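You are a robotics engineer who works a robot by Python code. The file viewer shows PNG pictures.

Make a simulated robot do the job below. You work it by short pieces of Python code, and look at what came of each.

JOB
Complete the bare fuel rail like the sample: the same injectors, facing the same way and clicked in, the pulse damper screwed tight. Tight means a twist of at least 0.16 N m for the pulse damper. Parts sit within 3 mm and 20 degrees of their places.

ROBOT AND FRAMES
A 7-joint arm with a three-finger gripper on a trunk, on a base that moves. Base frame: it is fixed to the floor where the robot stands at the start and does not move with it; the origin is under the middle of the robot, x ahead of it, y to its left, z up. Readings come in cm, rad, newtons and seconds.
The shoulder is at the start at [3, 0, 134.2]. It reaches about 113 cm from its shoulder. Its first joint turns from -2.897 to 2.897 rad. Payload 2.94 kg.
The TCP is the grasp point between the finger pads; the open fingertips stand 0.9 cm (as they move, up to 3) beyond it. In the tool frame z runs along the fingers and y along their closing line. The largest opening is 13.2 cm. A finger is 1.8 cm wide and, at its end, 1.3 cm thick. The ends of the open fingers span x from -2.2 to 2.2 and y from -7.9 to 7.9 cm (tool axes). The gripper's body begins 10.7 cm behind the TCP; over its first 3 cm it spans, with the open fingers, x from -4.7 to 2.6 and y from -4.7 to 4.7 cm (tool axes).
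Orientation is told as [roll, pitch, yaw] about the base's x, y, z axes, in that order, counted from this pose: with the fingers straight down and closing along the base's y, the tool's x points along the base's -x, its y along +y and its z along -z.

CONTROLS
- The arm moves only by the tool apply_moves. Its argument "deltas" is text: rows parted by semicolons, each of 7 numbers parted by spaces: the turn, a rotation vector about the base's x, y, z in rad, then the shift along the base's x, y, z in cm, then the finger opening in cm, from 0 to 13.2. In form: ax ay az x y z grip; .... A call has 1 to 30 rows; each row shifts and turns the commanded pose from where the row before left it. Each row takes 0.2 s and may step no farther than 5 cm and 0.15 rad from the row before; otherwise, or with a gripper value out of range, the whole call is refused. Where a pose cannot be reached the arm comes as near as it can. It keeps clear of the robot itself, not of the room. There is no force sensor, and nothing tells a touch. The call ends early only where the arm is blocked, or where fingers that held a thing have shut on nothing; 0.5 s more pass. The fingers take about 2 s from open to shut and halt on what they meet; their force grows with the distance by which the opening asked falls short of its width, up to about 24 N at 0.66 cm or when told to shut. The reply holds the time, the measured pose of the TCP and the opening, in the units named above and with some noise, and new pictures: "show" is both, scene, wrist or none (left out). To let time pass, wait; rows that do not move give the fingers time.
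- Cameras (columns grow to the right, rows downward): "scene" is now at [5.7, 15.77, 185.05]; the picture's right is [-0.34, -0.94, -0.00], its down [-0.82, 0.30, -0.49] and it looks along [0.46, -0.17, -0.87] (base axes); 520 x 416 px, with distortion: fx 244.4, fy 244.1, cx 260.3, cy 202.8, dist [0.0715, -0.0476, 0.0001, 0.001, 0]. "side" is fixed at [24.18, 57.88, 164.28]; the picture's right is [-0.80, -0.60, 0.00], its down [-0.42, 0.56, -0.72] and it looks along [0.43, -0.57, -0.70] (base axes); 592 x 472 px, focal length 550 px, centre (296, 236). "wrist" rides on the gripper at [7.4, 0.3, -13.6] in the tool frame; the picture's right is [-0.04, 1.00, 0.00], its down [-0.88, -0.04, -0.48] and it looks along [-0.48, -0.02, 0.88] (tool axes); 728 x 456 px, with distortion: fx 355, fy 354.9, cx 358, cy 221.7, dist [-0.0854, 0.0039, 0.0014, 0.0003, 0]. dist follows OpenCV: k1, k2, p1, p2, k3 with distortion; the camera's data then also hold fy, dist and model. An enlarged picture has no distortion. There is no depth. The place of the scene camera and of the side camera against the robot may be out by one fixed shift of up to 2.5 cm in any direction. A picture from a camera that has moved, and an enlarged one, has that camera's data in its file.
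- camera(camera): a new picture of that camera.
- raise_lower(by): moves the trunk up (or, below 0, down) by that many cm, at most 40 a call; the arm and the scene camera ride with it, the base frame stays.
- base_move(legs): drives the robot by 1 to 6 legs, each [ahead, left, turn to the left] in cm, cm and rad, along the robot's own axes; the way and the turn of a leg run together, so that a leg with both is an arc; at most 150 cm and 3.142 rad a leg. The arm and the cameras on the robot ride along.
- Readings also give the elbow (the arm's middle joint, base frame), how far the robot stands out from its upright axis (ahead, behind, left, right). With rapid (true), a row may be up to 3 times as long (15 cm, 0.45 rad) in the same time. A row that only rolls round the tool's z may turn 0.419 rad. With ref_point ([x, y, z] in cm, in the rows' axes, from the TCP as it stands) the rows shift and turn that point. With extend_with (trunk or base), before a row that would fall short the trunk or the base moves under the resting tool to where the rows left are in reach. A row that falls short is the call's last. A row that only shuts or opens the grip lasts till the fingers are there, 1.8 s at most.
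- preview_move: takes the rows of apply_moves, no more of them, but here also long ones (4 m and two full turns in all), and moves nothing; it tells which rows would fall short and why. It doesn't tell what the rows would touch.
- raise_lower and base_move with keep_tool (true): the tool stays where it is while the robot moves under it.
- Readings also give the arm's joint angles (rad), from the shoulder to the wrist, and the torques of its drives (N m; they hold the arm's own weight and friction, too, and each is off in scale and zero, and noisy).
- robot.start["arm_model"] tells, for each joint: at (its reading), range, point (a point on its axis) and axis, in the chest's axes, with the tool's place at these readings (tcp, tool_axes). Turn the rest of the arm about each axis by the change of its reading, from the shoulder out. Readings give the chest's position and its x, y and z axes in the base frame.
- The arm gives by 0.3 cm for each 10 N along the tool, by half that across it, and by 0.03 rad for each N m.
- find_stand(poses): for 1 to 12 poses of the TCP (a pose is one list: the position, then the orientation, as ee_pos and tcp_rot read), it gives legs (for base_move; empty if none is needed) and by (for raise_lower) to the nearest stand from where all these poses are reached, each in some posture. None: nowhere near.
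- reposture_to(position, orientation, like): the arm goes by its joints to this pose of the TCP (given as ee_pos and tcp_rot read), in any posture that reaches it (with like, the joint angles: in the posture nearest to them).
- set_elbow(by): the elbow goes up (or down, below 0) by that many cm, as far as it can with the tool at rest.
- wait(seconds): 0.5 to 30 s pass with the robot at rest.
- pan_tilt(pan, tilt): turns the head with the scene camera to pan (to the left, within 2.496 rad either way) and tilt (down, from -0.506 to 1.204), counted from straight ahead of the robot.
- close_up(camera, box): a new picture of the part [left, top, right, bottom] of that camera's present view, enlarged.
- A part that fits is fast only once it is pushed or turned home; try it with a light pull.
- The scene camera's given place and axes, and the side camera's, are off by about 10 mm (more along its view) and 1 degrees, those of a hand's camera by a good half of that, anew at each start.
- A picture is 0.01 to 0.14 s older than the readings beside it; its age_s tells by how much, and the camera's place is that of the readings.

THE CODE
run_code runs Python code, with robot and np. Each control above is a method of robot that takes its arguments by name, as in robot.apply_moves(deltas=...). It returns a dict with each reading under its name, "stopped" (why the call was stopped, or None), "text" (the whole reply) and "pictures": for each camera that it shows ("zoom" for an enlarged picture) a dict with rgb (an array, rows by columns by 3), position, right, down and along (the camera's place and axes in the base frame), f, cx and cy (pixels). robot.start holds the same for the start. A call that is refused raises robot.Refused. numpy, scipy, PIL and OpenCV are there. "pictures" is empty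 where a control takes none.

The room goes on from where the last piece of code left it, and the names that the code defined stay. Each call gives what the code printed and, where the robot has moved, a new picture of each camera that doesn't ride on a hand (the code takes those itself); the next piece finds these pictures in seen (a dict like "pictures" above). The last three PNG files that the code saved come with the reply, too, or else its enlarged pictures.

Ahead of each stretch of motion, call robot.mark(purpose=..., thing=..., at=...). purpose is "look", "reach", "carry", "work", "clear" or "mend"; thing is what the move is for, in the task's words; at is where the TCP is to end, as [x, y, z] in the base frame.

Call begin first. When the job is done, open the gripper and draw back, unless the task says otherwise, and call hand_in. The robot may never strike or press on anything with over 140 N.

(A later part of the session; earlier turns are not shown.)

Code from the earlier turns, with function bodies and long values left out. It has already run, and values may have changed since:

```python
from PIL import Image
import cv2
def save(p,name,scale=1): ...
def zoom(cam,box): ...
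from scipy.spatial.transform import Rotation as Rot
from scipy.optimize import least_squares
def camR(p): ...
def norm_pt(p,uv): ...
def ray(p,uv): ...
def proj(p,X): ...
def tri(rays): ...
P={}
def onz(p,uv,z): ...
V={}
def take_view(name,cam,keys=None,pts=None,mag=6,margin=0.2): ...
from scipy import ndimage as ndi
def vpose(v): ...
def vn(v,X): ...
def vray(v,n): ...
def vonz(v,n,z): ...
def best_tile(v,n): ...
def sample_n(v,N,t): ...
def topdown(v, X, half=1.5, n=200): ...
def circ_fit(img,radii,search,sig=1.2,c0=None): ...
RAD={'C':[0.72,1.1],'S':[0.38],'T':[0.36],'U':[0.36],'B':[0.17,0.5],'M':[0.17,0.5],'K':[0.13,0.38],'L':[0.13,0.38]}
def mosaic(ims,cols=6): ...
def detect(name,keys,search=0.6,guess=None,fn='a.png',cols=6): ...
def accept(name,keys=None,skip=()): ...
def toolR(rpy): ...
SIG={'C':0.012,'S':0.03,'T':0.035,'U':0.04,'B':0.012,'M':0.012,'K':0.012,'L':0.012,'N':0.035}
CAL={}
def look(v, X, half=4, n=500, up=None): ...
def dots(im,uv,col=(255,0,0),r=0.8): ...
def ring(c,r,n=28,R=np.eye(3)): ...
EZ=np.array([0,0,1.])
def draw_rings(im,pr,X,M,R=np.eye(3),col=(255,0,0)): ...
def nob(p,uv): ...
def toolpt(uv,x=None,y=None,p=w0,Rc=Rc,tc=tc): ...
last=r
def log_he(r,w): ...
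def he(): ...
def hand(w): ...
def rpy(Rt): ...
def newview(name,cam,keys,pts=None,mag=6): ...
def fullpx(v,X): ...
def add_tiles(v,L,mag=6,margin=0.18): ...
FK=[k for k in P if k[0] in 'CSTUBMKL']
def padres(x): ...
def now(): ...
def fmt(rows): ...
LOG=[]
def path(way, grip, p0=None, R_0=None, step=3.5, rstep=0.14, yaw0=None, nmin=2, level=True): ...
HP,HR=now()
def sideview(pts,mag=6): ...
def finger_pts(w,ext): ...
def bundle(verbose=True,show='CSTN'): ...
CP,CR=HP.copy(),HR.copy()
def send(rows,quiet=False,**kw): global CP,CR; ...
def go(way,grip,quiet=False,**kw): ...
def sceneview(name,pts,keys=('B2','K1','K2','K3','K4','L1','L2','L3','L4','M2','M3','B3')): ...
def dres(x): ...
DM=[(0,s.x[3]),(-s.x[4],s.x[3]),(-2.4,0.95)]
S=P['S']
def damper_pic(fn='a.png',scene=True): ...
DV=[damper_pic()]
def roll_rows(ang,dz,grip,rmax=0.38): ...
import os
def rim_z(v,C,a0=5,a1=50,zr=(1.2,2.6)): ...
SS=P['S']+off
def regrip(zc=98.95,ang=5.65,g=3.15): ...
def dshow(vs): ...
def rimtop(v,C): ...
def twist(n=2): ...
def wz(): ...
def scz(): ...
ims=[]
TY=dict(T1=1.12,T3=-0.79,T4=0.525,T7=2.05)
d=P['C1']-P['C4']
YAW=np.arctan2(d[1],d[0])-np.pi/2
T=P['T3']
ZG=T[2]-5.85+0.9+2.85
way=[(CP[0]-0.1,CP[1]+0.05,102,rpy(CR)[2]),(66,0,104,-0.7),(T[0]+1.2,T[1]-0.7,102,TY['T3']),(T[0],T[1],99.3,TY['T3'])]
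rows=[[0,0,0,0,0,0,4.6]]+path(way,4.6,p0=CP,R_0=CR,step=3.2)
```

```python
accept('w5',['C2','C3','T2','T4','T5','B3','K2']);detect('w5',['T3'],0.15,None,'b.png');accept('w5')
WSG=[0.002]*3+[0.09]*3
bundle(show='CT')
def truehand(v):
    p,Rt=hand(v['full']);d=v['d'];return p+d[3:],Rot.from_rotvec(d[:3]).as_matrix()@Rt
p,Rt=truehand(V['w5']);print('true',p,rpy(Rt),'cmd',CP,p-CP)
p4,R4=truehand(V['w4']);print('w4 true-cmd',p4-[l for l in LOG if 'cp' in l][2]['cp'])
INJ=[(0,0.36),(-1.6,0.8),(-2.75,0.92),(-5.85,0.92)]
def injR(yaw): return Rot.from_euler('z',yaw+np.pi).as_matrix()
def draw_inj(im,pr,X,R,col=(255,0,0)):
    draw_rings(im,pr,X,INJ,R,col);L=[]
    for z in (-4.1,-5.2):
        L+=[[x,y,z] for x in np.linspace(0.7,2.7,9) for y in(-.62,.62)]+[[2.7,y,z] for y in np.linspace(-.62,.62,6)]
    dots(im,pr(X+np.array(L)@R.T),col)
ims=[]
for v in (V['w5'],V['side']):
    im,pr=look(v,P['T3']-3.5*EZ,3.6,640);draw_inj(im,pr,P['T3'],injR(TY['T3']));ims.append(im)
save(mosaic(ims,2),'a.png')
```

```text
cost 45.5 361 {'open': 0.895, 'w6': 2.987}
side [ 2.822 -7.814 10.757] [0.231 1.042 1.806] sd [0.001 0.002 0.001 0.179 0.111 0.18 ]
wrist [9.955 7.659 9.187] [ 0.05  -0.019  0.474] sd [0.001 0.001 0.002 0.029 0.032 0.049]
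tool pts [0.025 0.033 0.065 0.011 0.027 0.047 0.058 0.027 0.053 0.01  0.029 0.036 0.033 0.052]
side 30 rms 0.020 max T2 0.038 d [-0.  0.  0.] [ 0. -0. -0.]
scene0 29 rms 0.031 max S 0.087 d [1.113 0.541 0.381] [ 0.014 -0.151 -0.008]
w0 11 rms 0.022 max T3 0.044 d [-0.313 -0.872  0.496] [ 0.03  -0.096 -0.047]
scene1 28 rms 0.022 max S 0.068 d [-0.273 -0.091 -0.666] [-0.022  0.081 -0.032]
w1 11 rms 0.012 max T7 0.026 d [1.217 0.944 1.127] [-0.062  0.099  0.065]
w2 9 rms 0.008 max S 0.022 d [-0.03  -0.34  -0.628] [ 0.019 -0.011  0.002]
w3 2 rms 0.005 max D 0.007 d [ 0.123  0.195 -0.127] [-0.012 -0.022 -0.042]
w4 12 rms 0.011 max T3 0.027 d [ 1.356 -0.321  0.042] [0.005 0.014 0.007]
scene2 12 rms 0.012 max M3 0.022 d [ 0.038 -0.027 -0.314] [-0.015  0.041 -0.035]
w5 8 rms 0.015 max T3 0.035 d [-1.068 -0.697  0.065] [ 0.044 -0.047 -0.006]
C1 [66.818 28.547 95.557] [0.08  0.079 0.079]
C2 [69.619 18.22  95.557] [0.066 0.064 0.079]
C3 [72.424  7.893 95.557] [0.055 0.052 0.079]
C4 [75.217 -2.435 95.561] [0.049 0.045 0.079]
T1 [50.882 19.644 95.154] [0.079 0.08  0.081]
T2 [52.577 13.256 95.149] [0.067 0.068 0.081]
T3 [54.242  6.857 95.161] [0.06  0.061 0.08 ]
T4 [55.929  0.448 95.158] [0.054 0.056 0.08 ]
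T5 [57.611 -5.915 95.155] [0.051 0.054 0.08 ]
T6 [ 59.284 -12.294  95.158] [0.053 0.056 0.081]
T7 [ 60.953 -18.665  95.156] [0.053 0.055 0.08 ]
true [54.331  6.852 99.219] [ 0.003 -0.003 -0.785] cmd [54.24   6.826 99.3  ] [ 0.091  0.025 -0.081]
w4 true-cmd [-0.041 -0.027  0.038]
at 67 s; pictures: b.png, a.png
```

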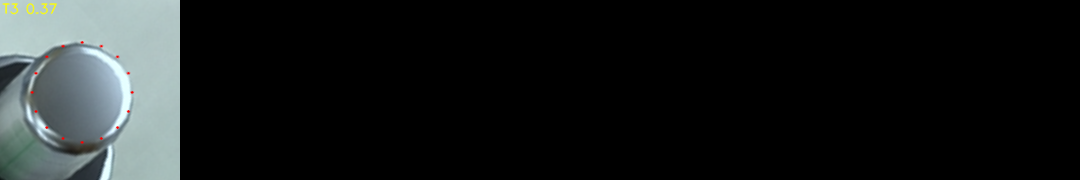

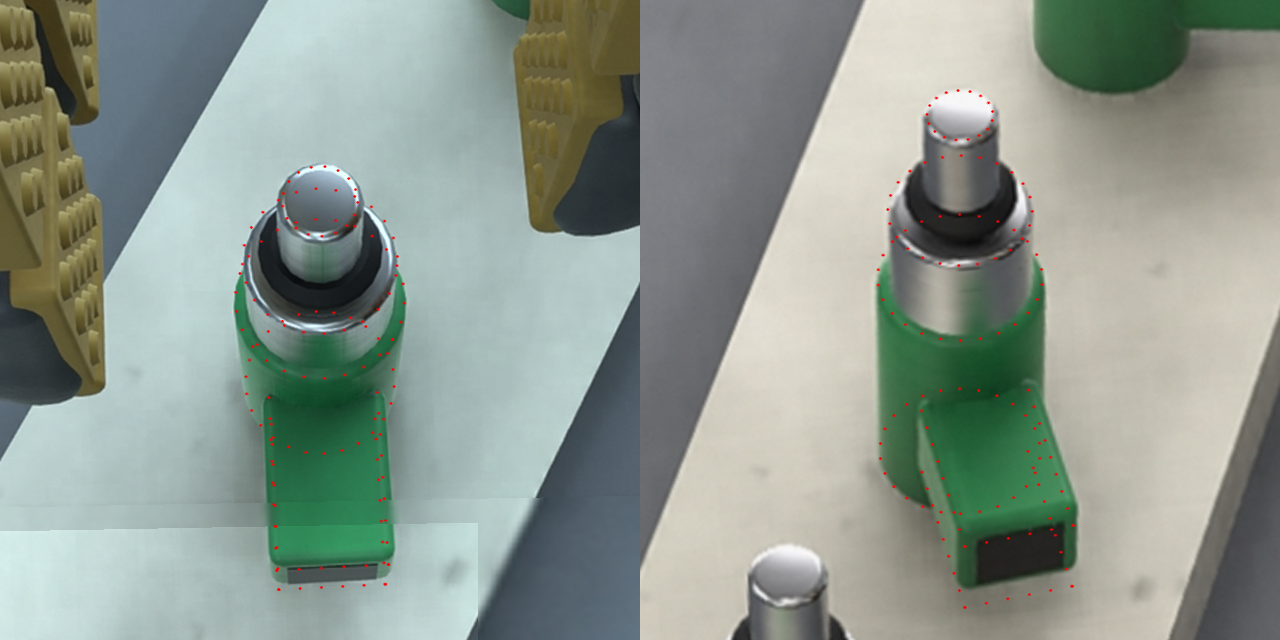

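```python
T=P['T3'];TY['T3']=-0.78;GI=1.0
robot.mark(purpose='reach',thing='green injector',at=[T[0],T[1],ZG])
rows=path([(T[0]-0.06,T[1]-0.02,ZG+0.05,TY['T3'])],lambda a:3.8-0.8*(a>0.5),p0=CP,R_0=CR,step=2.2)
send(rows+[[0,0,0,0,0,0,3.0],[0,0,0,0,0,0,GI]])
newview('g2','wrist',[],[T-3*EZ,T],mag=3);sv=sideview([T-3*EZ])
ims=[]
for v in (V['g2'],sv):
    im,pr=look(v,T-3.5*EZ,3.8,640);draw_inj(im,pr,T,injR(TY['T3']));ims.append(im)
save(mosaic(ims,2),'a.png')
```

```text
t 69.5 stop None hand [54.225  6.793 93.067] [-0.001 -0.002 -0.775] ee [54.21, 6.83, 93.08] w 1.87
  q [-0.216, 0.185, 0.977, 1.967, -0.061, 0.009, 1.054] tau [-1.28, -18.53, -11.8, -1.36, 0.06, 0.01, -0.04] trunk [-40.6, 13.4]
  meas-cmd [ 0.043 -0.044 -0.047] [-2.406 -0.716  4.747] chest [21.03, 0.17, 134.27] [0.0034, 0.0016, 1.0]
at 70 s; pictures: scene, side, a.png
```

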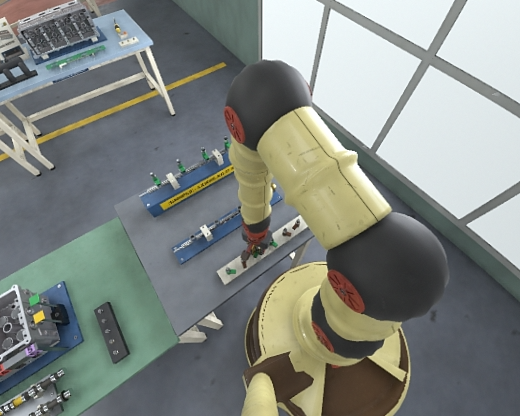

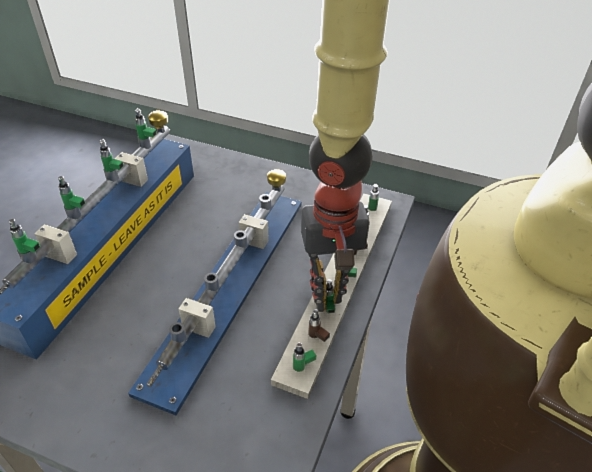

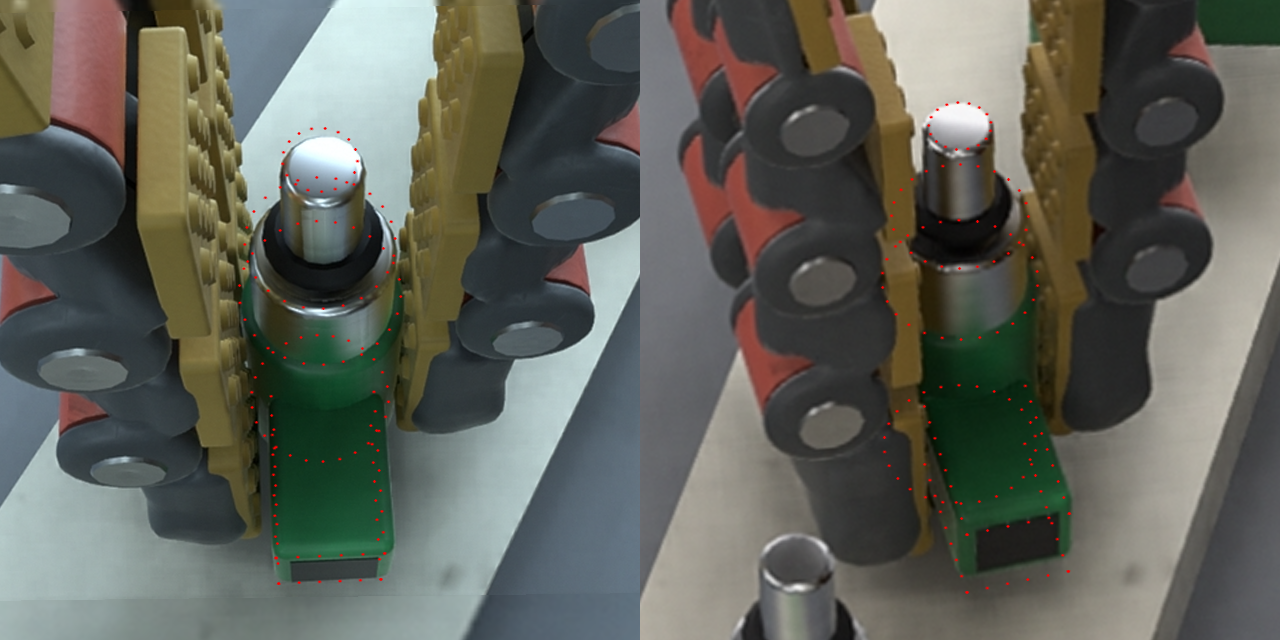

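```python
C=P['C2'];GZ=CP[2]-(T[2]-5.85);print('TCP above body bottom',GZ)
robot.mark(purpose='carry',thing='green injector',at=[C[0],C[1],C[2]+GZ])
y0=rpy(CR)[2];a=CP.copy()
def lerp(a,b,f): return a+(b-a)*f
way=[(a[0],a[1],a[2]+2.5,y0),(a[0],a[1],a[2]+4.5,y0),(*lerp(a[:2],C[:2],0.25),102,lerp(y0,YAW,0.3)),(*lerp(a[:2],C[:2],0.8),103.6,lerp(y0,YAW,0.88)),(C[0],C[1],C[2]+GZ+2.8,YAW)]
go(way,GI,step=2.6)
newview('w6','wrist',FK,[HP,HP+2*EZ,HP-3*EZ],mag=4);detect('w6',[k for k in FK if k!='S'],0.5,None,'b.png',7)
sv=sideview([HP-3*EZ]);X=CP+(5.85-GZ)*EZ
ims=[]
for v in (V['w6'],sv):
    im,pr=look(v,X-4.5*EZ,4.5,640);draw_inj(im,pr,X,injR(YAW));ims.append(im)
save(mosaic(ims,2),'a.png')
```

```text
TCP above body bottom 3.802602767361023
t 72.6 stop None hand [ 69.755  18.288 102.087] [ 0.004 -0.008  0.265] ee [69.65, 18.34, 102.06] w 1.87
  q [-0.374, 0.257, 0.74, 1.686, 0.009, 0.447, 0.103] tau [-1.47, -25.44, -17.22, -7.1, -0.12, -0.01, 0.18] trunk [-40.6, 13.4]
  meas-cmd [ 0.136  0.068 -0.072] [ 5.921 -6.61  -0.409] chest [21.15, 0.32, 134.07] [0.0043, 0.0025, 1.0]
at 73 s; pictures: scene, side, b.png, a.png
```

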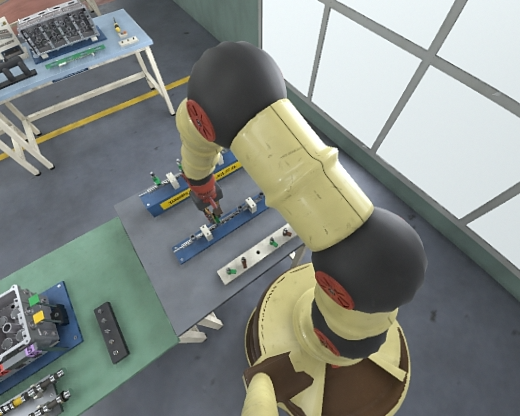

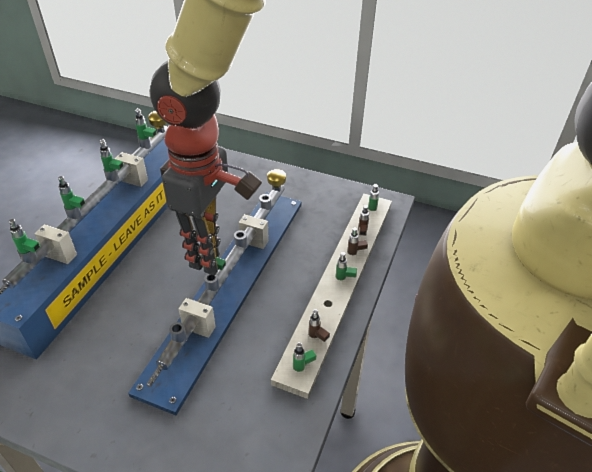

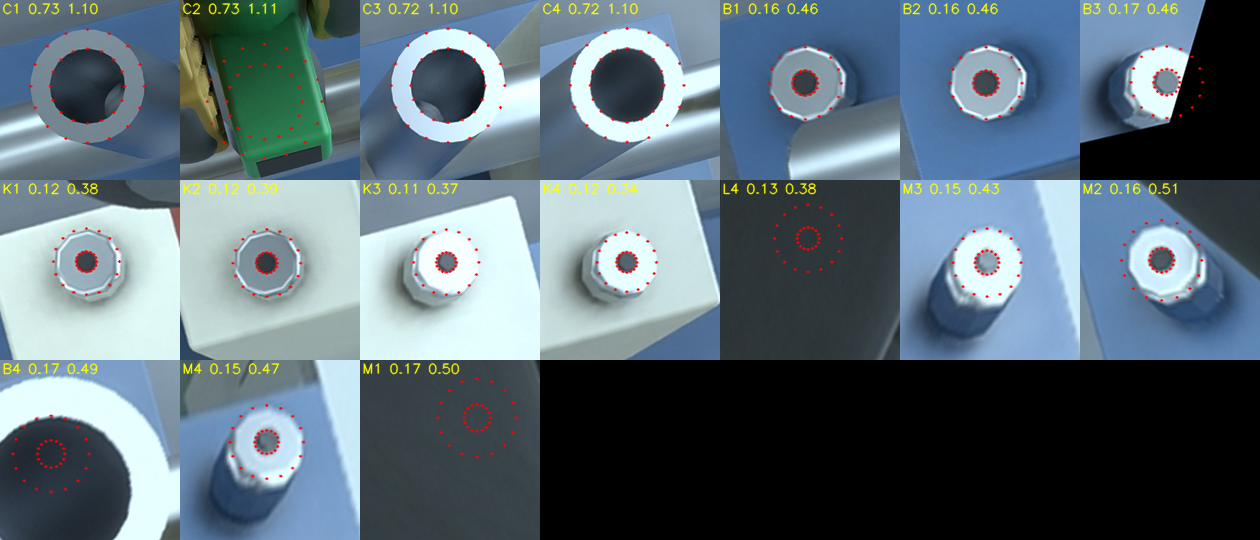

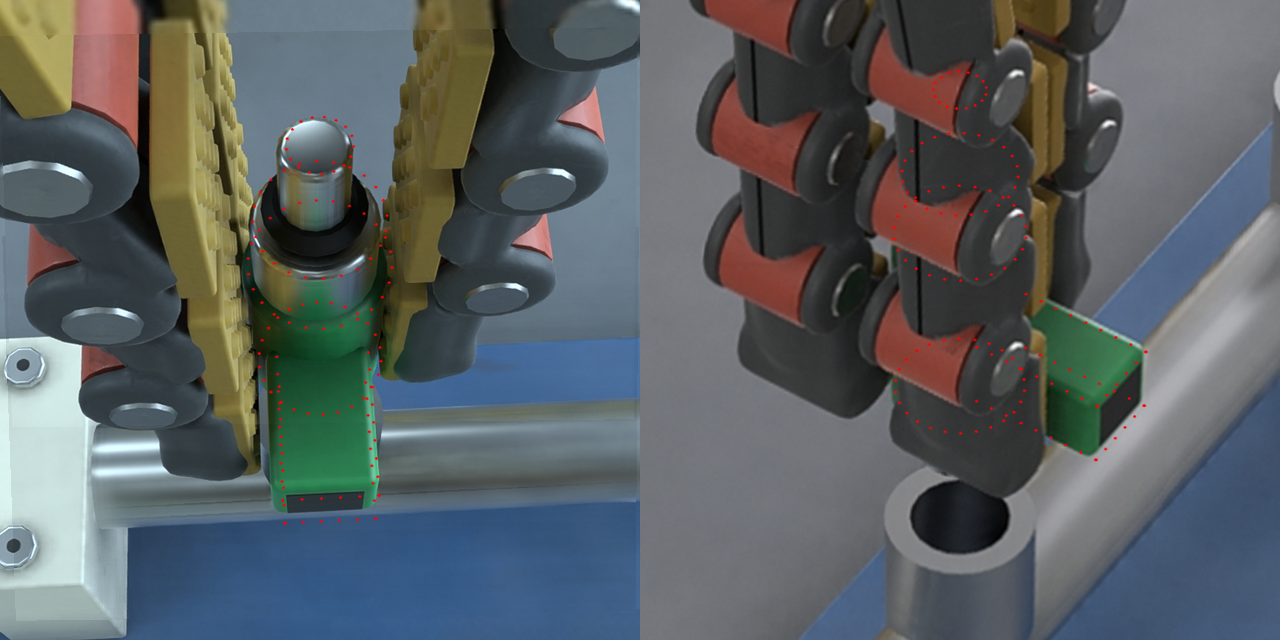

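```python
accept('w6',['C1','C3','C4','B1','B2','K1','K2','K3','K4','M3','M2','M4'])
sc3=sceneview('scene3',[C+2*EZ],keys=('B1','B2','K1','K2','C1','K3','K4','L1','L2','M2','C3'))
def pnp(name,keys=None,thr=0.05):
    v=V[name];keys=list(keys or v['cand']);sg=np.array(WSG if v['cam']=='wrist' else [0.004]*3+[0.3]*3)
    def err(d,ks):
        R,t=posefn(v,CAL,d);c=(np.array([P[k] for k in ks])-t)@R.T;return c[:,:2]-np.array([v['cand'][k] for k in ks])*c[:,2:]
    best=None
    for k0 in keys:
        d=least_squares(lambda d:np.r_[err(d,[k0]).ravel()/0.015,d/sg],np.zeros(6)).x
        for t_ in (0.12,thr):
            ks=[k for k,e in zip(keys,np.linalg.norm(err(d,keys),axis=1)) if e<t_]
            if not ks: break
            d=least_squares(lambda d:np.r_[(err(d,ks)/np.array([SIG[k[0]] for k in ks])[:,None]).ravel(),d/sg],d).x
        sc_=len(ks)-0.05*np.sum((d/sg)**2)
        if ks and (best is None or sc_>best[0]): best=(sc_,d,ks)
    _,d,ks=best;v['d']=d;v['pose']=posefn(v,CAL,d);v['inl']=ks
    print(name,'inliers',ks,'rms %.3f'%np.sqrt((err(d,ks)**2).sum(1).mean()),'d',d[:3]*1000,d[3:])
pnp('scene3');accept('scene3',V['scene3']['inl']);bundle(False);C=P['C2']
p,Rt=truehand(V['w6']);print('true',p,rpy(Rt),'true-cmd',p-CP,'C',C)
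PL=dict(L=2.62,W=0.66,z0=-4.08,z1=-5.08)
def draw_inj(im,pr,X,R,col=(255,0,0),spig=False):
    draw_rings(im,pr,X,INJ+([(-7.25,0.6)] if spig else []),R,col);L=[]
    for z in (PL['z0'],PL['z1']):
        L+=[[x,y,z] for x in np.linspace(0.7,PL['L'],9) for y in(-PL['W'],PL['W'])]+[[PL['L'],y,z] for y in np.linspace(-PL['W'],PL['W'],6)]
    dots(im,pr(X+np.array(L)@R.T),col)
RI=Rt@np.diag([1,-1,-1.]);X=p+RI[:,2]*(5.85-GZ+0.05);sv['pose']=V['side']['pose']
ims=[]
for v in (V['w6'],sv,V['scene3']):
    im,pr=look(v,X-4.5*EZ,4,700);draw_inj(im,pr,X,RI,spig=True);draw_rings(im,pr,C,[(0,0.72),(0,1.1)],col=(0,255,255));ims.append(im)
save(mosaic(ims[:2],2),'a.png');save(ims[2],'b.png');print('spigot end',X-7.25*RI[:,2]-C)
```

```text
scene3 inliers ['B1', 'B2', 'K1', 'K2', 'C1', 'K3', 'K4', 'L1', 'L2', 'M2', 'C3'] rms 0.010 d [ 1.23  -1.155  0.488] [-0.077 -0.096 -0.173]
true [ 69.701  18.269 102.079] [ 0.003 -0.007  0.265] true-cmd [ 0.083  0.049 -0.081] C [69.645 18.23  95.552]
spigot end [0.089 0.066 1.374]
at 73 s; pictures: c.png, a.png, b.png
```

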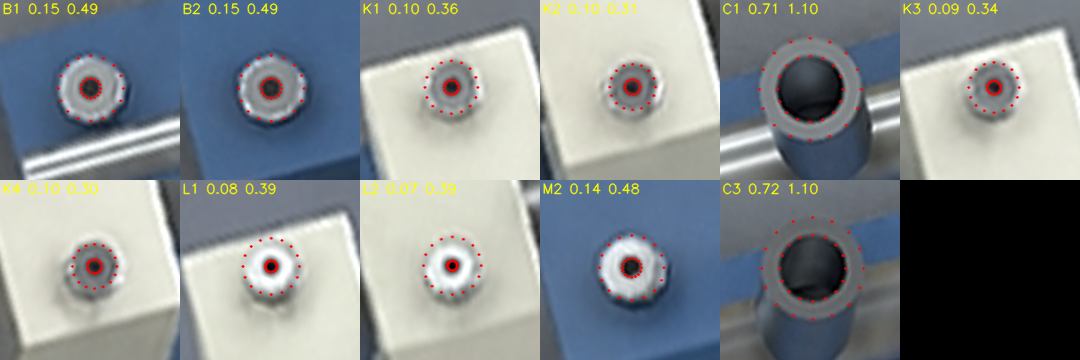

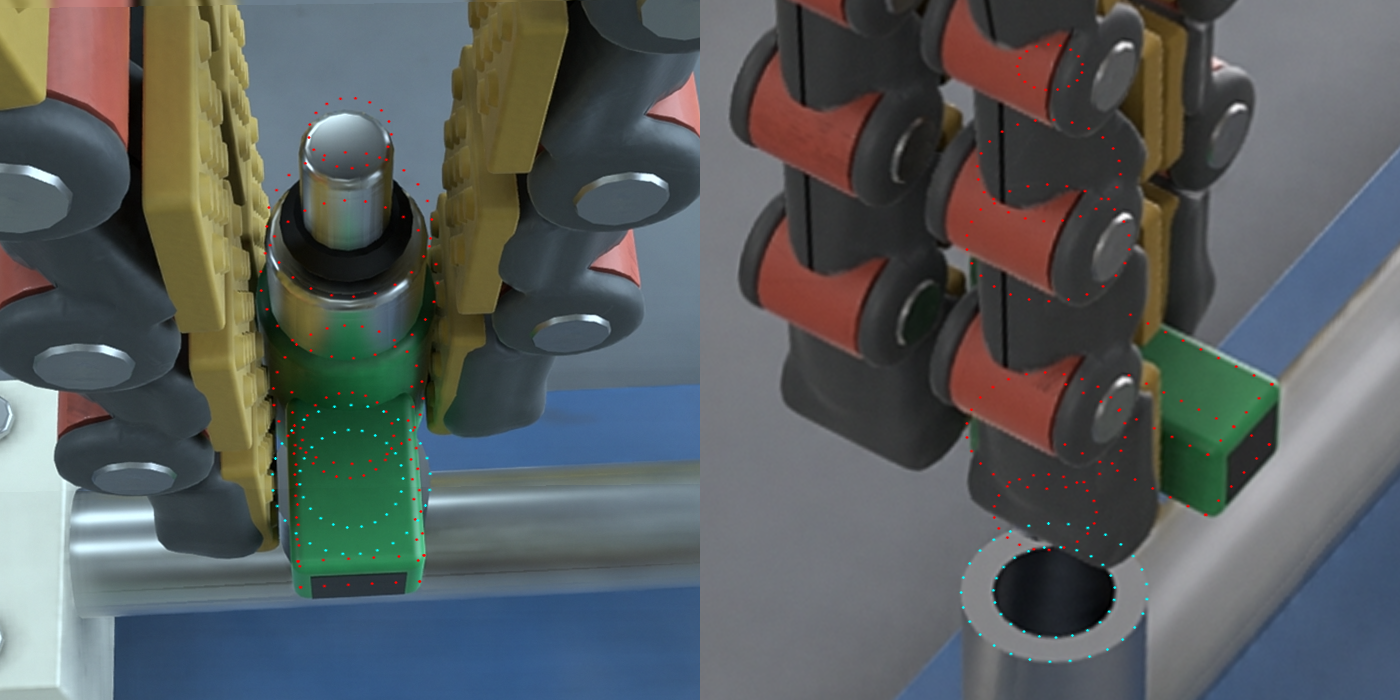

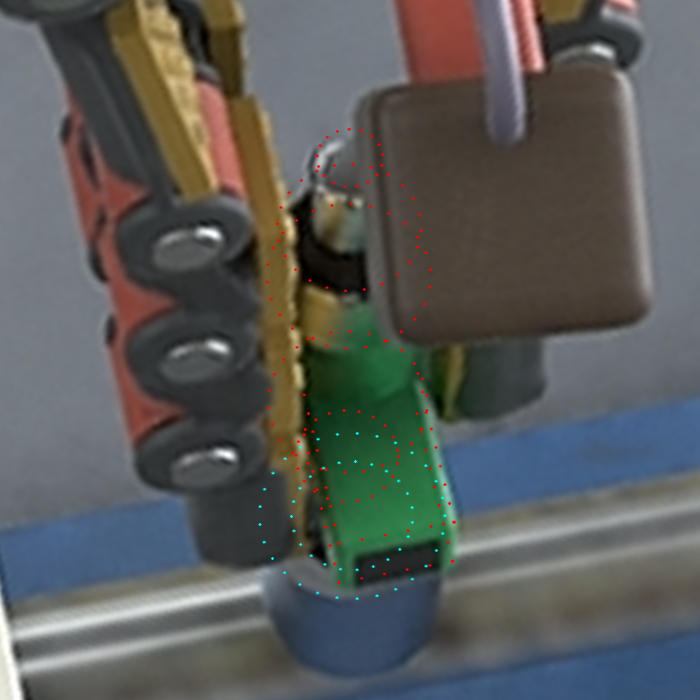

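```python
def face_obs(v,F,R,dbg=None):
    n=160;g=(np.arange(n)-(n-1)/2)/80.
    G=F+g[None,:,None]*R[:,1]-g[:,None,None]*R[:,2]
    t=best_tile(v,vn(v,F)[0])
    if t is None: return None
    im=sample_n(v,vn(v,G.reshape(-1,3)).reshape(n,n,2),t);f=ndi.gaussian_filter(im.astype(float),(1,1,0))
    gr=f[...,1]-f[...,0]
    # box template: dark, not green inside; green frame around
    a,b=41,28;lum=f[...,1]+gr
    inner=ndi.uniform_filter(lum,(2*b+1,2*a+1))*(2*b+1)*(2*a+1)
    o_=5;outer=ndi.uniform_filter(gr*2,(2*(b+o_)+1,2*(a+o_)+1))*(2*(b+o_)+1)*(2*(a+o_)+1)-ndi.uniform_filter(gr*2,(2*b+1,2*a+1))*(2*b+1)*(2*a+1)
    sc_=outer/((2*(b+o_)+1)*(2*(a+o_)+1)-(2*b+1)*(2*a+1))-inner/((2*b+1)*(2*a+1));sc_[:35]=-1e3;sc_[-35:]=-1e3;sc_[:,:45]=-1e3;sc_[:,-45:]=-1e3
    cy,cx=np.unravel_index(sc_.argmax(),sc_.shape)
    px=ndi.gaussian_filter1d(lum[cy-15:cy+16].mean(0),1.5,order=1);py=ndi.gaussian_filter1d(lum[:,cx-25:cx+26].mean(1),1.5,order=1)
    def pk(p,c,s): lo=max(0,c-8);return lo+np.argmax(s*p[lo:c+9])
    x0,x1,y0,y1=pk(px,cx-a,-1),pk(px,cx+a,1),pk(py,cy-b,-1),pk(py,cy+b,1)
    if dbg is not None:
        im=cv2.convertScaleAbs(im,alpha=1.5);dots(im,[(x0,y0),(x1,y0),(x0,y1),(x1,y1)],r=1.5);dbg.append(im)
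    return vn(v,F+((x0+x1)/2-(n-1)/2)/80*R[:,1]-((y0+y1)/2-(n-1)/2)/80*R[:,2])[0]
dbg=[];FL=np.array([2.66,0,-4.6]);est=[]
for k,yw,ns in [('U%d'%i,YAW,('side','scene0','scene1')) for i in range(1,5)]+[('T3',TY['T3'],('side','scene0','w5'))]:
    R=injR(yw);rs=[vray(V[n],face_obs(V[n],P[k]+R@FL,R,dbg)) for n in ns];Y,e=tri(rs);est.append(R.T@(Y-P[k]));print(k,est[-1],np.round(e,3))
vs=(V['w6'],sv,V['scene3']);rs=[vray(v,face_obs(v,X+RI@FL,RI,dbg)) for v in vs];Y,e=tri(rs);print('held',RI.T@(Y-X),np.round(e,3))
save(mosaic(dbg,6),'a.png')
P['N']=X.copy();RAD['N']=[0.33,0.39];detect('w6',['N'],0.2,None,'b.png',1);print('tip',RI.T@(vonz(V['w6'],V['w6']['cand']['N'],X[2])-X))
```

```text
U1 [ 2.748  0.018 -4.359] [0.009 0.012 0.009]
U2 [ 2.741  0.009 -4.358] [0.006 0.014 0.009]
U3 [ 2.701  0.025 -4.388] [0.001 0.013 0.012]
U4 [ 2.731  0.039 -4.386] [0.005 0.015 0.014]
T3 [ 2.684 -0.029 -4.384] [0.019 0.018 0.019]
held [ 2.799 -0.024 -4.463] [0.014 0.011 0.004]
tip [ 0.133 -0.054  0.001]
at 73 s; pictures: a.png, b.png
```

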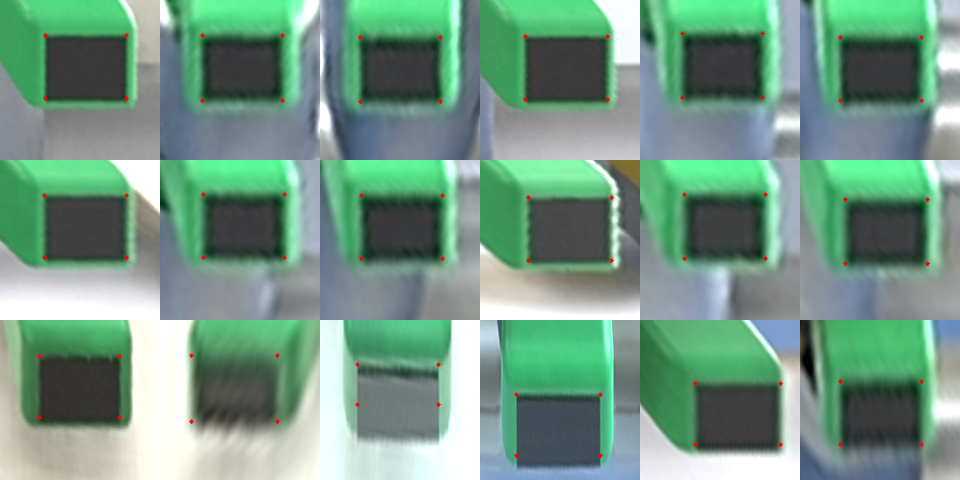

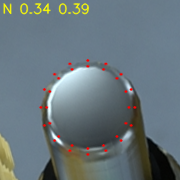

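```python
FL=np.array([2.72,0,-4.375]);PL=dict(L=2.7,W=0.66,z0=-3.85,z1=-4.9);del P['N']
def seat_height(C,fn='a.png'):
    sv=sideview([C+1.5*EZ]);R=injR(YAW);dbg=[]
    h=max(0,min(3,HP[2]-GZ-C[2]));F=C+(5.85+h)*EZ+R@FL
    for it in range(2):
        o,d=vray(sv,face_obs(sv,F,R,dbg));Y=o+d*((F-o)@R[:,0])/(d@R[:,0]);F=Y
    q=R.T@(Y-(C+5.85*EZ))-FL;print('plug face off its place: side %.3f height %.3f'%(q[1],q[2]))
    im,pr=look(sv,C+1.5*EZ,3.5,640);draw_inj(im,pr,C+5.85*EZ,R);im[:160,-160:]=dbg[-1];save(im,fn);return q
robot.mark(purpose='carry',thing='green injector',at=[C[0],C[1],CP[2]-2.69])
tau0=np.array(last['joint torques']);a=CP+np.array([0,-0.08,0]);ZS=CP[2]-2.69
send([[0,0,0,0,-0.05,-0.4,GI],[0,0,0,0,-0.03,-0.5,GI]]+[[0,0,0,0,0,-0.42,GI]]*5)
print('dtau',np.array(last['joint torques'])-tau0);seat_height(C)
```

```text
t 74.2 stop None hand [69.711 18.275 99.295] [ 0.005 -0.008  0.264] ee [69.7, 18.27, 99.41] w 1.87
  q [-0.37, 0.305, 0.763, 1.66, 0.012, 0.4, 0.098] tau [0.27, -22.35, -13.96, -5.13, 0.03, 0.15, -0.11] trunk [-40.6, 13.4]
  meas-cmd [0.092 0.135 0.135] [ 6.545 -6.131 -1.971] chest [21.12, 0.35, 134.08] [0.0041, 0.0027, 1.0]
dtau [ 1.74  3.09  3.26  1.97  0.15  0.16 -0.29]
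plug face off its place: side 0.037 height -0.012
at 74 s; pictures: scene, side, a.png
```

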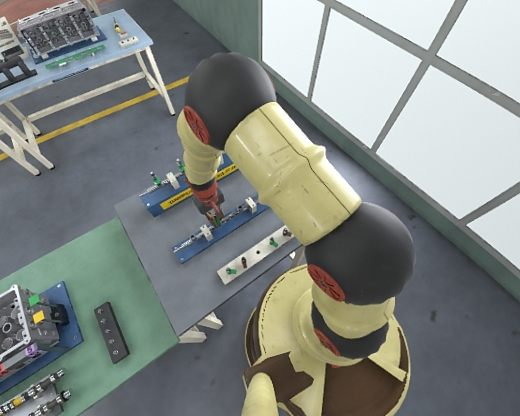

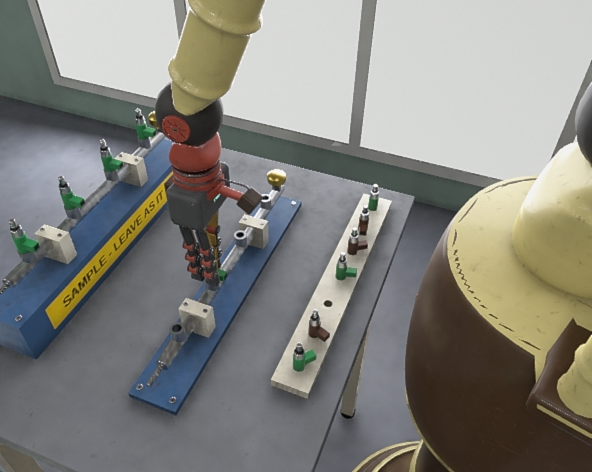

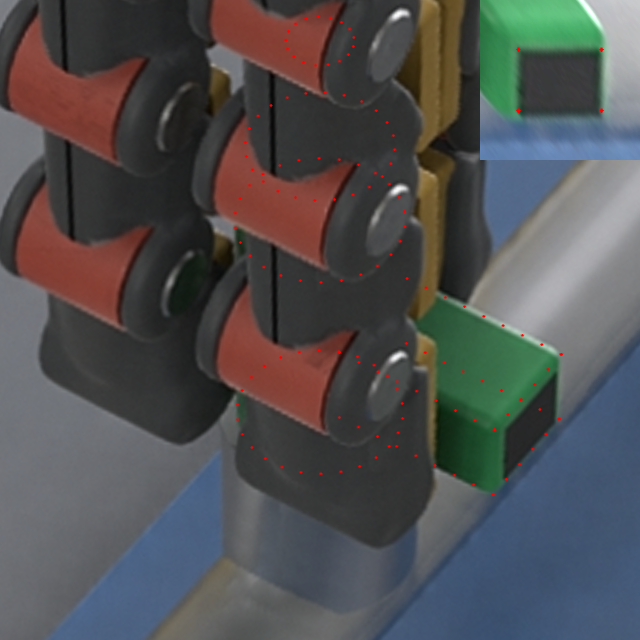

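```python
robot.mark(purpose='work',thing='green injector',at=[C[0],C[1],ZS])
send([[0,0,0,0,0,-0.25,GI]]*2)
print('dtau',np.array(last['joint torques'])-tau0);seat_height(C,'a.png')
dz=ZS+0.25-CP[2]
send([[0,0,0,0,0,dz/3,GI]]*3)
print('dtau',np.array(last['joint torques'])-tau0);seat_height(C,'b.png')
save(np.hstack([np.array(Image.open(f)) for f in('a.png','b.png')]),'c.png');os.remove('a.png');os.remove('b.png')
```

```text
t 74.8 stop None hand [69.718 18.269 99.281] [ 0.007 -0.007  0.264] ee [69.7, 18.26, 99.4] w 1.87
  q [-0.37, 0.312, 0.761, 1.653, 0.016, 0.405, 0.093] tau [-0.34, -17.66, -10.48, -5.22, 0.08, -0.82, 0.0] trunk [-40.6, 13.4]
  meas-cmd [0.099 0.129 0.621] [ 8.225 -5.148 -1.872] chest [20.95, 0.29, 134.12] [0.0022, 0.0018, 1.0]
dtau [ 1.13  7.78  6.74  1.88  0.2  -0.81 -0.18]
plug face off its place: side -0.000 height -0.012
t 75.8 stop None hand [69.712 18.269 99.258] [ 0.006 -0.007  0.264] ee [69.7, 18.26, 99.37] w 1.87
  q [-0.37, 0.302, 0.764, 1.663, 0.016, 0.398, 0.093] tau [-0.64, -29.84, -19.12, -6.75, -0.08, 0.48, -0.03] trunk [-40.6, 13.4]
  meas-cmd [ 0.093  0.129 -0.462] [ 8.017 -4.76  -1.449] chest [21.36, 0.42, 134.02] [0.0052, 0.003, 1.0]
dtau [ 0.83 -4.4  -1.9   0.35  0.04  0.49 -0.21]
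plug face off its place: side -0.006 height -0.012
at 76 s; pictures: scene, side, c.png
```

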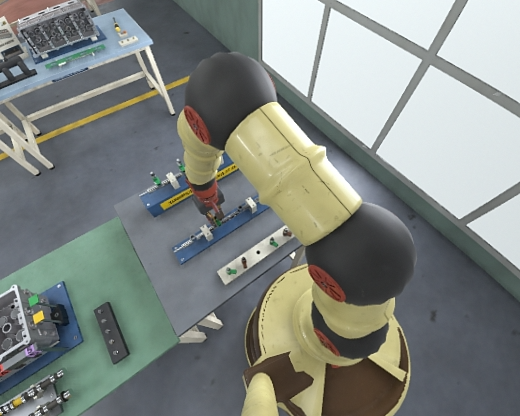

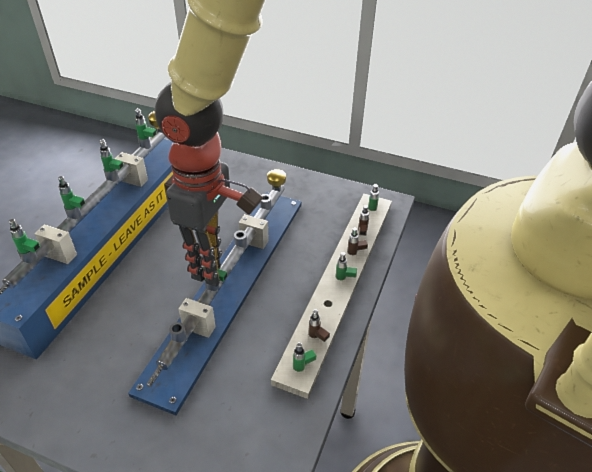

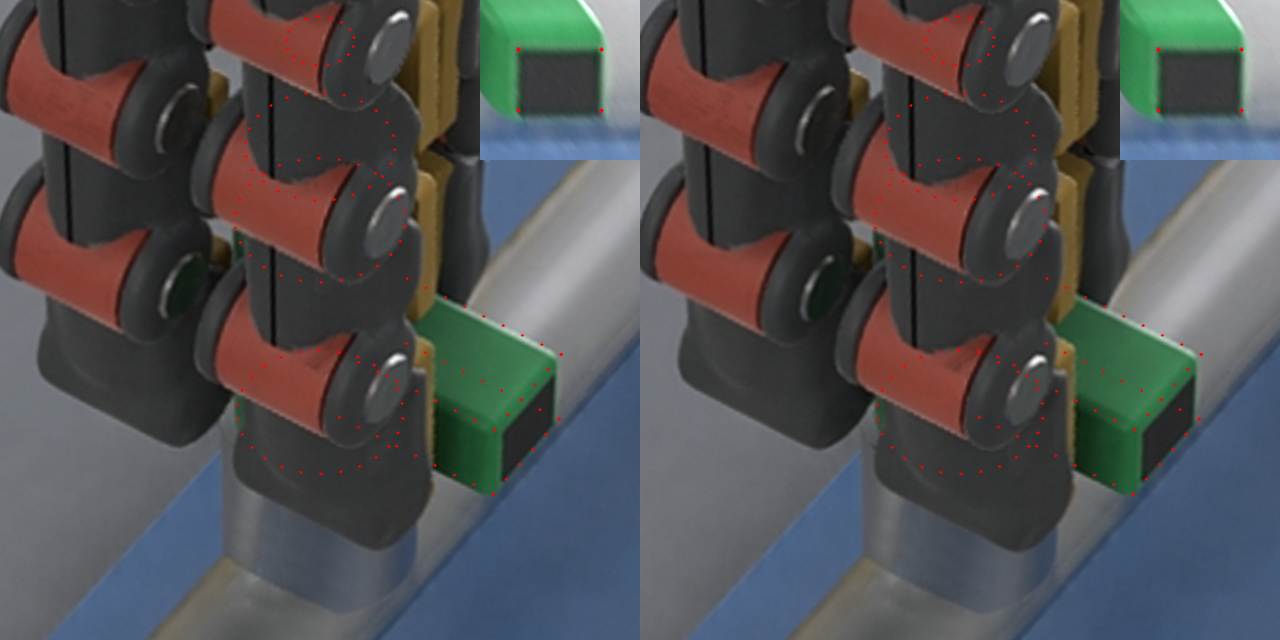

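```python
def release():
    robot.mark(purpose='clear',thing='green injector',at=[CP[0],CP[1],105.0])
    rows=[[0,0,0,0,0,0,3.3]]+path([(CP[0],CP[1],105.0,YAW)],3.3,p0=CP,R_0=CR,step=3.0)
    return send(rows,quiet=True)
NV=[7]
def to_tray(k,keys):
    T=P[k];a=CP.copy();y0=rpy(CR)[2];y1=TY[k]
    way=[(*lerp(a[:2],T[:2],0.3),105.5,lerp(y0,y1,0.3)),(*lerp(a[:2],T[:2],0.88),102,lerp(y0,y1,0.9)),(T[0]-0.06,T[1]-0.04,99.3,y1)]
    rows=path(way,3.6,p0=CP,R_0=CR,step=3.5)
    pv=robot.preview_move(deltas=fmt(rows+[[0,0,0,0,0,ZG-99.3,3.6]]))['text'];print(pv)
    if 'every row' not in pv: return
    robot.mark(purpose='reach',thing='green injector',at=[T[0],T[1],ZG]);send(rows)
    n='w%d'%NV[0];NV[0]+=1
    newview(n,'wrist',keys,[T-3*EZ],mag=4);detect(n,keys,0.3,None,'b.png',7);pnp(n)
    p,Rt=truehand(V[n]);print('true',p,rpy(Rt),'true-cmd',p-CP,'true-T',p-T)
    ims=[]
    for v in (V[n],V['side']):
        im,pr=look(v,T-3.5*EZ,3.6,640);draw_inj(im,pr,T,injR(TY[k]));ims.append(im)
    save(mosaic(ims,2),'a.png');return p,Rt
release()
LM=[k for k in FK if k not in('S','T3','C2','M1') and k[0]!='U']
res=to_tray('T1',LM)
```

```text
every row is in reach
t 80.7 stop None hand [50.872 19.737 99.094] [ 0.001 -0.005  1.121] ee [50.89, 19.65, 99.09] w 3.65
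  q [-0.621, 0.044, 0.909, 2.012, 0.012, 0.169, -0.51] tau [-0.34, -17.68, -13.93, -3.63, 0.18, 0.06, -0.04] trunk [-40.6, 13.4]
  meas-cmd [ 0.024  0.11  -0.206] [ 4.497 -1.397  0.605] chest [20.99, 0.19, 134.0] [0.0028, 0.0026, 1.0]
w7 inliers ['T1', 'T2', 'B1', 'B2', 'K1', 'K2'] rms 0.020 d [-1.074 -0.44  -0.785] [-0.04  -0.146  0.059]
true [50.832 19.591 99.153] [-0.    -0.004  1.12 ] true-cmd [-0.017 -0.035 -0.147] true-T [-0.077 -0.075  4.007]
at 81 s; pictures: scene, side, b.png, a.png
```

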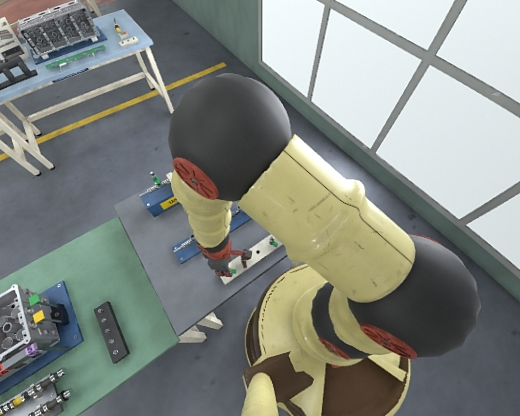

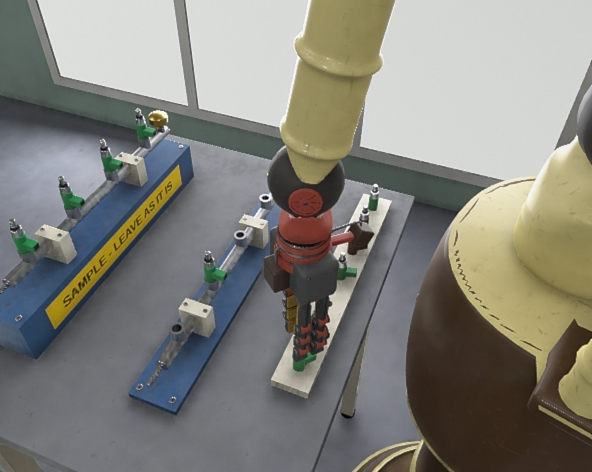

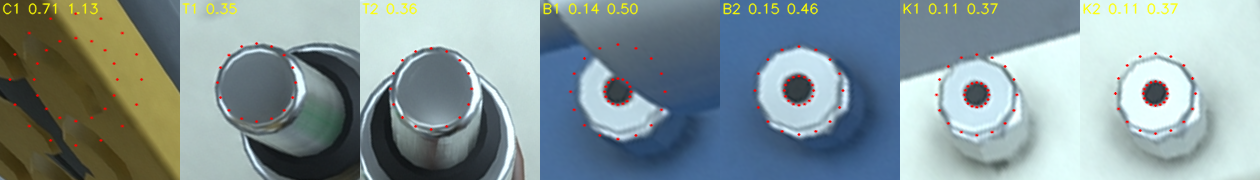

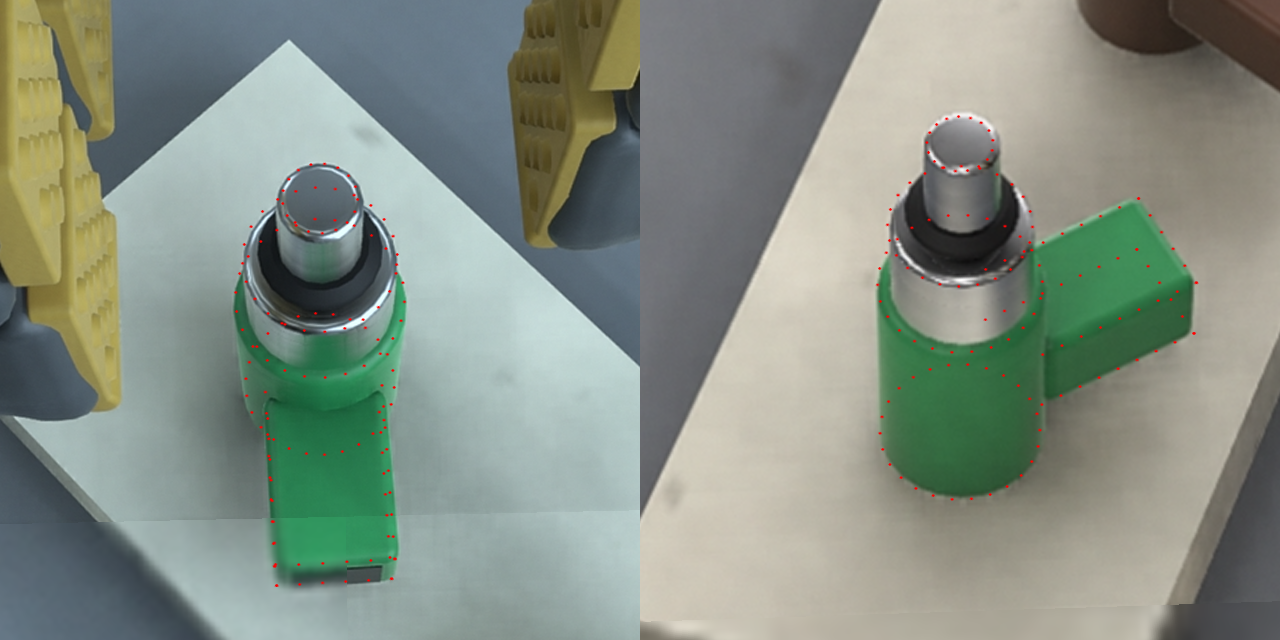

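```python
def grip_inj(k,p,gain=0.8):
    T=P[k];t=CP[:2]+gain*(T[:2]-p[:2])
    robot.mark(purpose='reach',thing='green injector',at=[T[0],T[1],ZG])
    rows=path([(t[0],t[1],ZG+0.05,TY[k])],lambda a:3.6-0.6*(a>0.5),p0=CP,R_0=CR,step=2.2)
    r=send(rows+[[0,0,0,0,0,0,GI]]);return (not r['stopped']) and 1.6<r['width']<2.05
def carry(c,keys):
    global tau0
    C=P[c];robot.mark(purpose='carry',thing='green injector',at=[C[0],C[1],C[2]+GZ])
    y0=rpy(CR)[2];a=CP.copy()
    way=[(a[0],a[1],a[2]+2.5,y0),(a[0],a[1],a[2]+4.5,y0),(*lerp(a[:2],C[:2],0.25),102,lerp(y0,YAW,0.3)),(*lerp(a[:2],C[:2],0.8),103.3,lerp(y0,YAW,0.88)),(C[0]-0.07,C[1]-0.07,C[2]+GZ+2.6,YAW)]
    go(way,GI,step=2.8);tau0=np.array(last['joint torques'])
    return measure_held(c,keys)
def measure_held(c,keys):
    C=P[c];n='w%d'%NV[0];NV[0]+=1
    v=newview(n,'wrist',keys,[HP+2*EZ,HP-2.4*EZ+2.7*HR[:,0]],mag=4);detect(n,keys,0.45,None,'b.png',7);pnp(n,thr=0.04)
    p,Rt=truehand(v);print('true',p,rpy(Rt),'true-cmd',p-CP)
    RI=Rt@np.diag([1,-1,-1.]);X=p+RI[:,2]*(5.85-GZ);sv=sideview([X+RI@FL]);dbg=[]
    fo=[face_obs(u,X+RI@FL,RI,dbg) for u in (v,sv)]
    P['N']=X.copy();cand=v['cand'];detect(n,['N'],0.25,None,'c.png',1);to=v['cand']['N'];v['cand']=cand;del P['N']
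    tipim=np.array(Image.open('c.png'));os.remove('c.png')
    def f(x):
        R=RI@Rot.from_rotvec(x[3:]).as_matrix();Y=X+x[:3];r=[]
        for u,o,Q,s in ((v,fo[0],Y+R@FL,0.02),(sv,fo[1],Y+R@FL,0.025),(v,to,Y,0.015)):
            oo,d=vray(u,o);r+=list(np.cross(Q-oo,d)/s)
        return np.r_[r,x[3:]/[0.008,0.012,0.05],x[:3]/0.3]
    s=least_squares(f,np.zeros(6));R=RI@Rot.from_rotvec(s.x[3:]).as_matrix();Y=X+s.x[:3]
    e=Y-7.25*R[:,2]-C;h=Y[2]-5.85-C[2];dy=np.arctan2(-R[1,0],-R[0,0])-YAW
    print('in hand',RI.T@s.x[:3],s.x[3:],'cost %.2f'%s.cost,'spigot off',e[:2],'body above cup %.2f'%h,'yaw err %.3f'%dy)
    ims=[]
    for u,db in zip((v,sv),dbg):
        im,pr=look(u,Y-4.2*EZ,4,640);draw_inj(im,pr,Y,R,spig=True);draw_rings(im,pr,C,[(0,0.72),(0,1.1)],col=(0,255,255));im[-160:,-160:]=db;ims.append(im)
    ims[0][-180:,:180]=tipim;save(mosaic(ims,2),'a.png');return e,h,dy
LM=[k for k in LM if k!='T1']
if grip_inj('T1',res[0]): m=carry('C1',[k for k in LM if k!='C1'])
```

```text
t 82.9 stop None hand [50.815 19.678 92.85 ] [-0.001  0.     1.12 ] ee [50.74, 19.62, 93.04] w 1.78
  q [-0.621, 0.183, 0.99, 1.904, 0.035, 0.061, -0.531] tau [-1.0, -19.47, -12.82, -2.59, 0.05, 0.12, 0.02] trunk [-40.6, 13.4]
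  meas-cmd [-0.095 -0.008 -0.264] [-0.293 -0.426 -0.219] chest [21.02, 0.21, 133.99] [0.003, 0.0027, 1.0]
t 85.6 stop None hand [ 66.738  28.531 101.824] [ 0.005 -0.01   0.272] ee [66.72, 28.55, 101.81] w 1.78
  q [-0.581, 0.3, 0.723, 1.635, 0.003, 0.469, 0.309] tau [-0.37, -26.18, -17.58, -7.46, 0.21, -0.04, -0.14] trunk [-40.6, 13.4]
  meas-cmd [-0.037  0.038 -0.131] [ 7.394 -8.472  6.877] chest [21.11, 0.42, 134.04] [0.004, 0.0032, 1.0]
w8 inliers ['C3', 'B1', 'B2', 'K1', 'K2', 'L4', 'M4'] rms 0.004 d [ 0.325 -0.001 -0.008] [ 0.008 -0.038  0.059]
true [ 66.747  28.493 101.882] [ 0.005 -0.01   0.272] true-cmd [-0.029  0.    -0.072]
in hand [-0.072 -0.105  0.023] [ 0.002 -0.003  0.059] cost 1.21 spigot off [-0.031  0.067] body above cup 2.55 yaw err 0.066
at 86 s; pictures: scene, side, b.png, a.png
```

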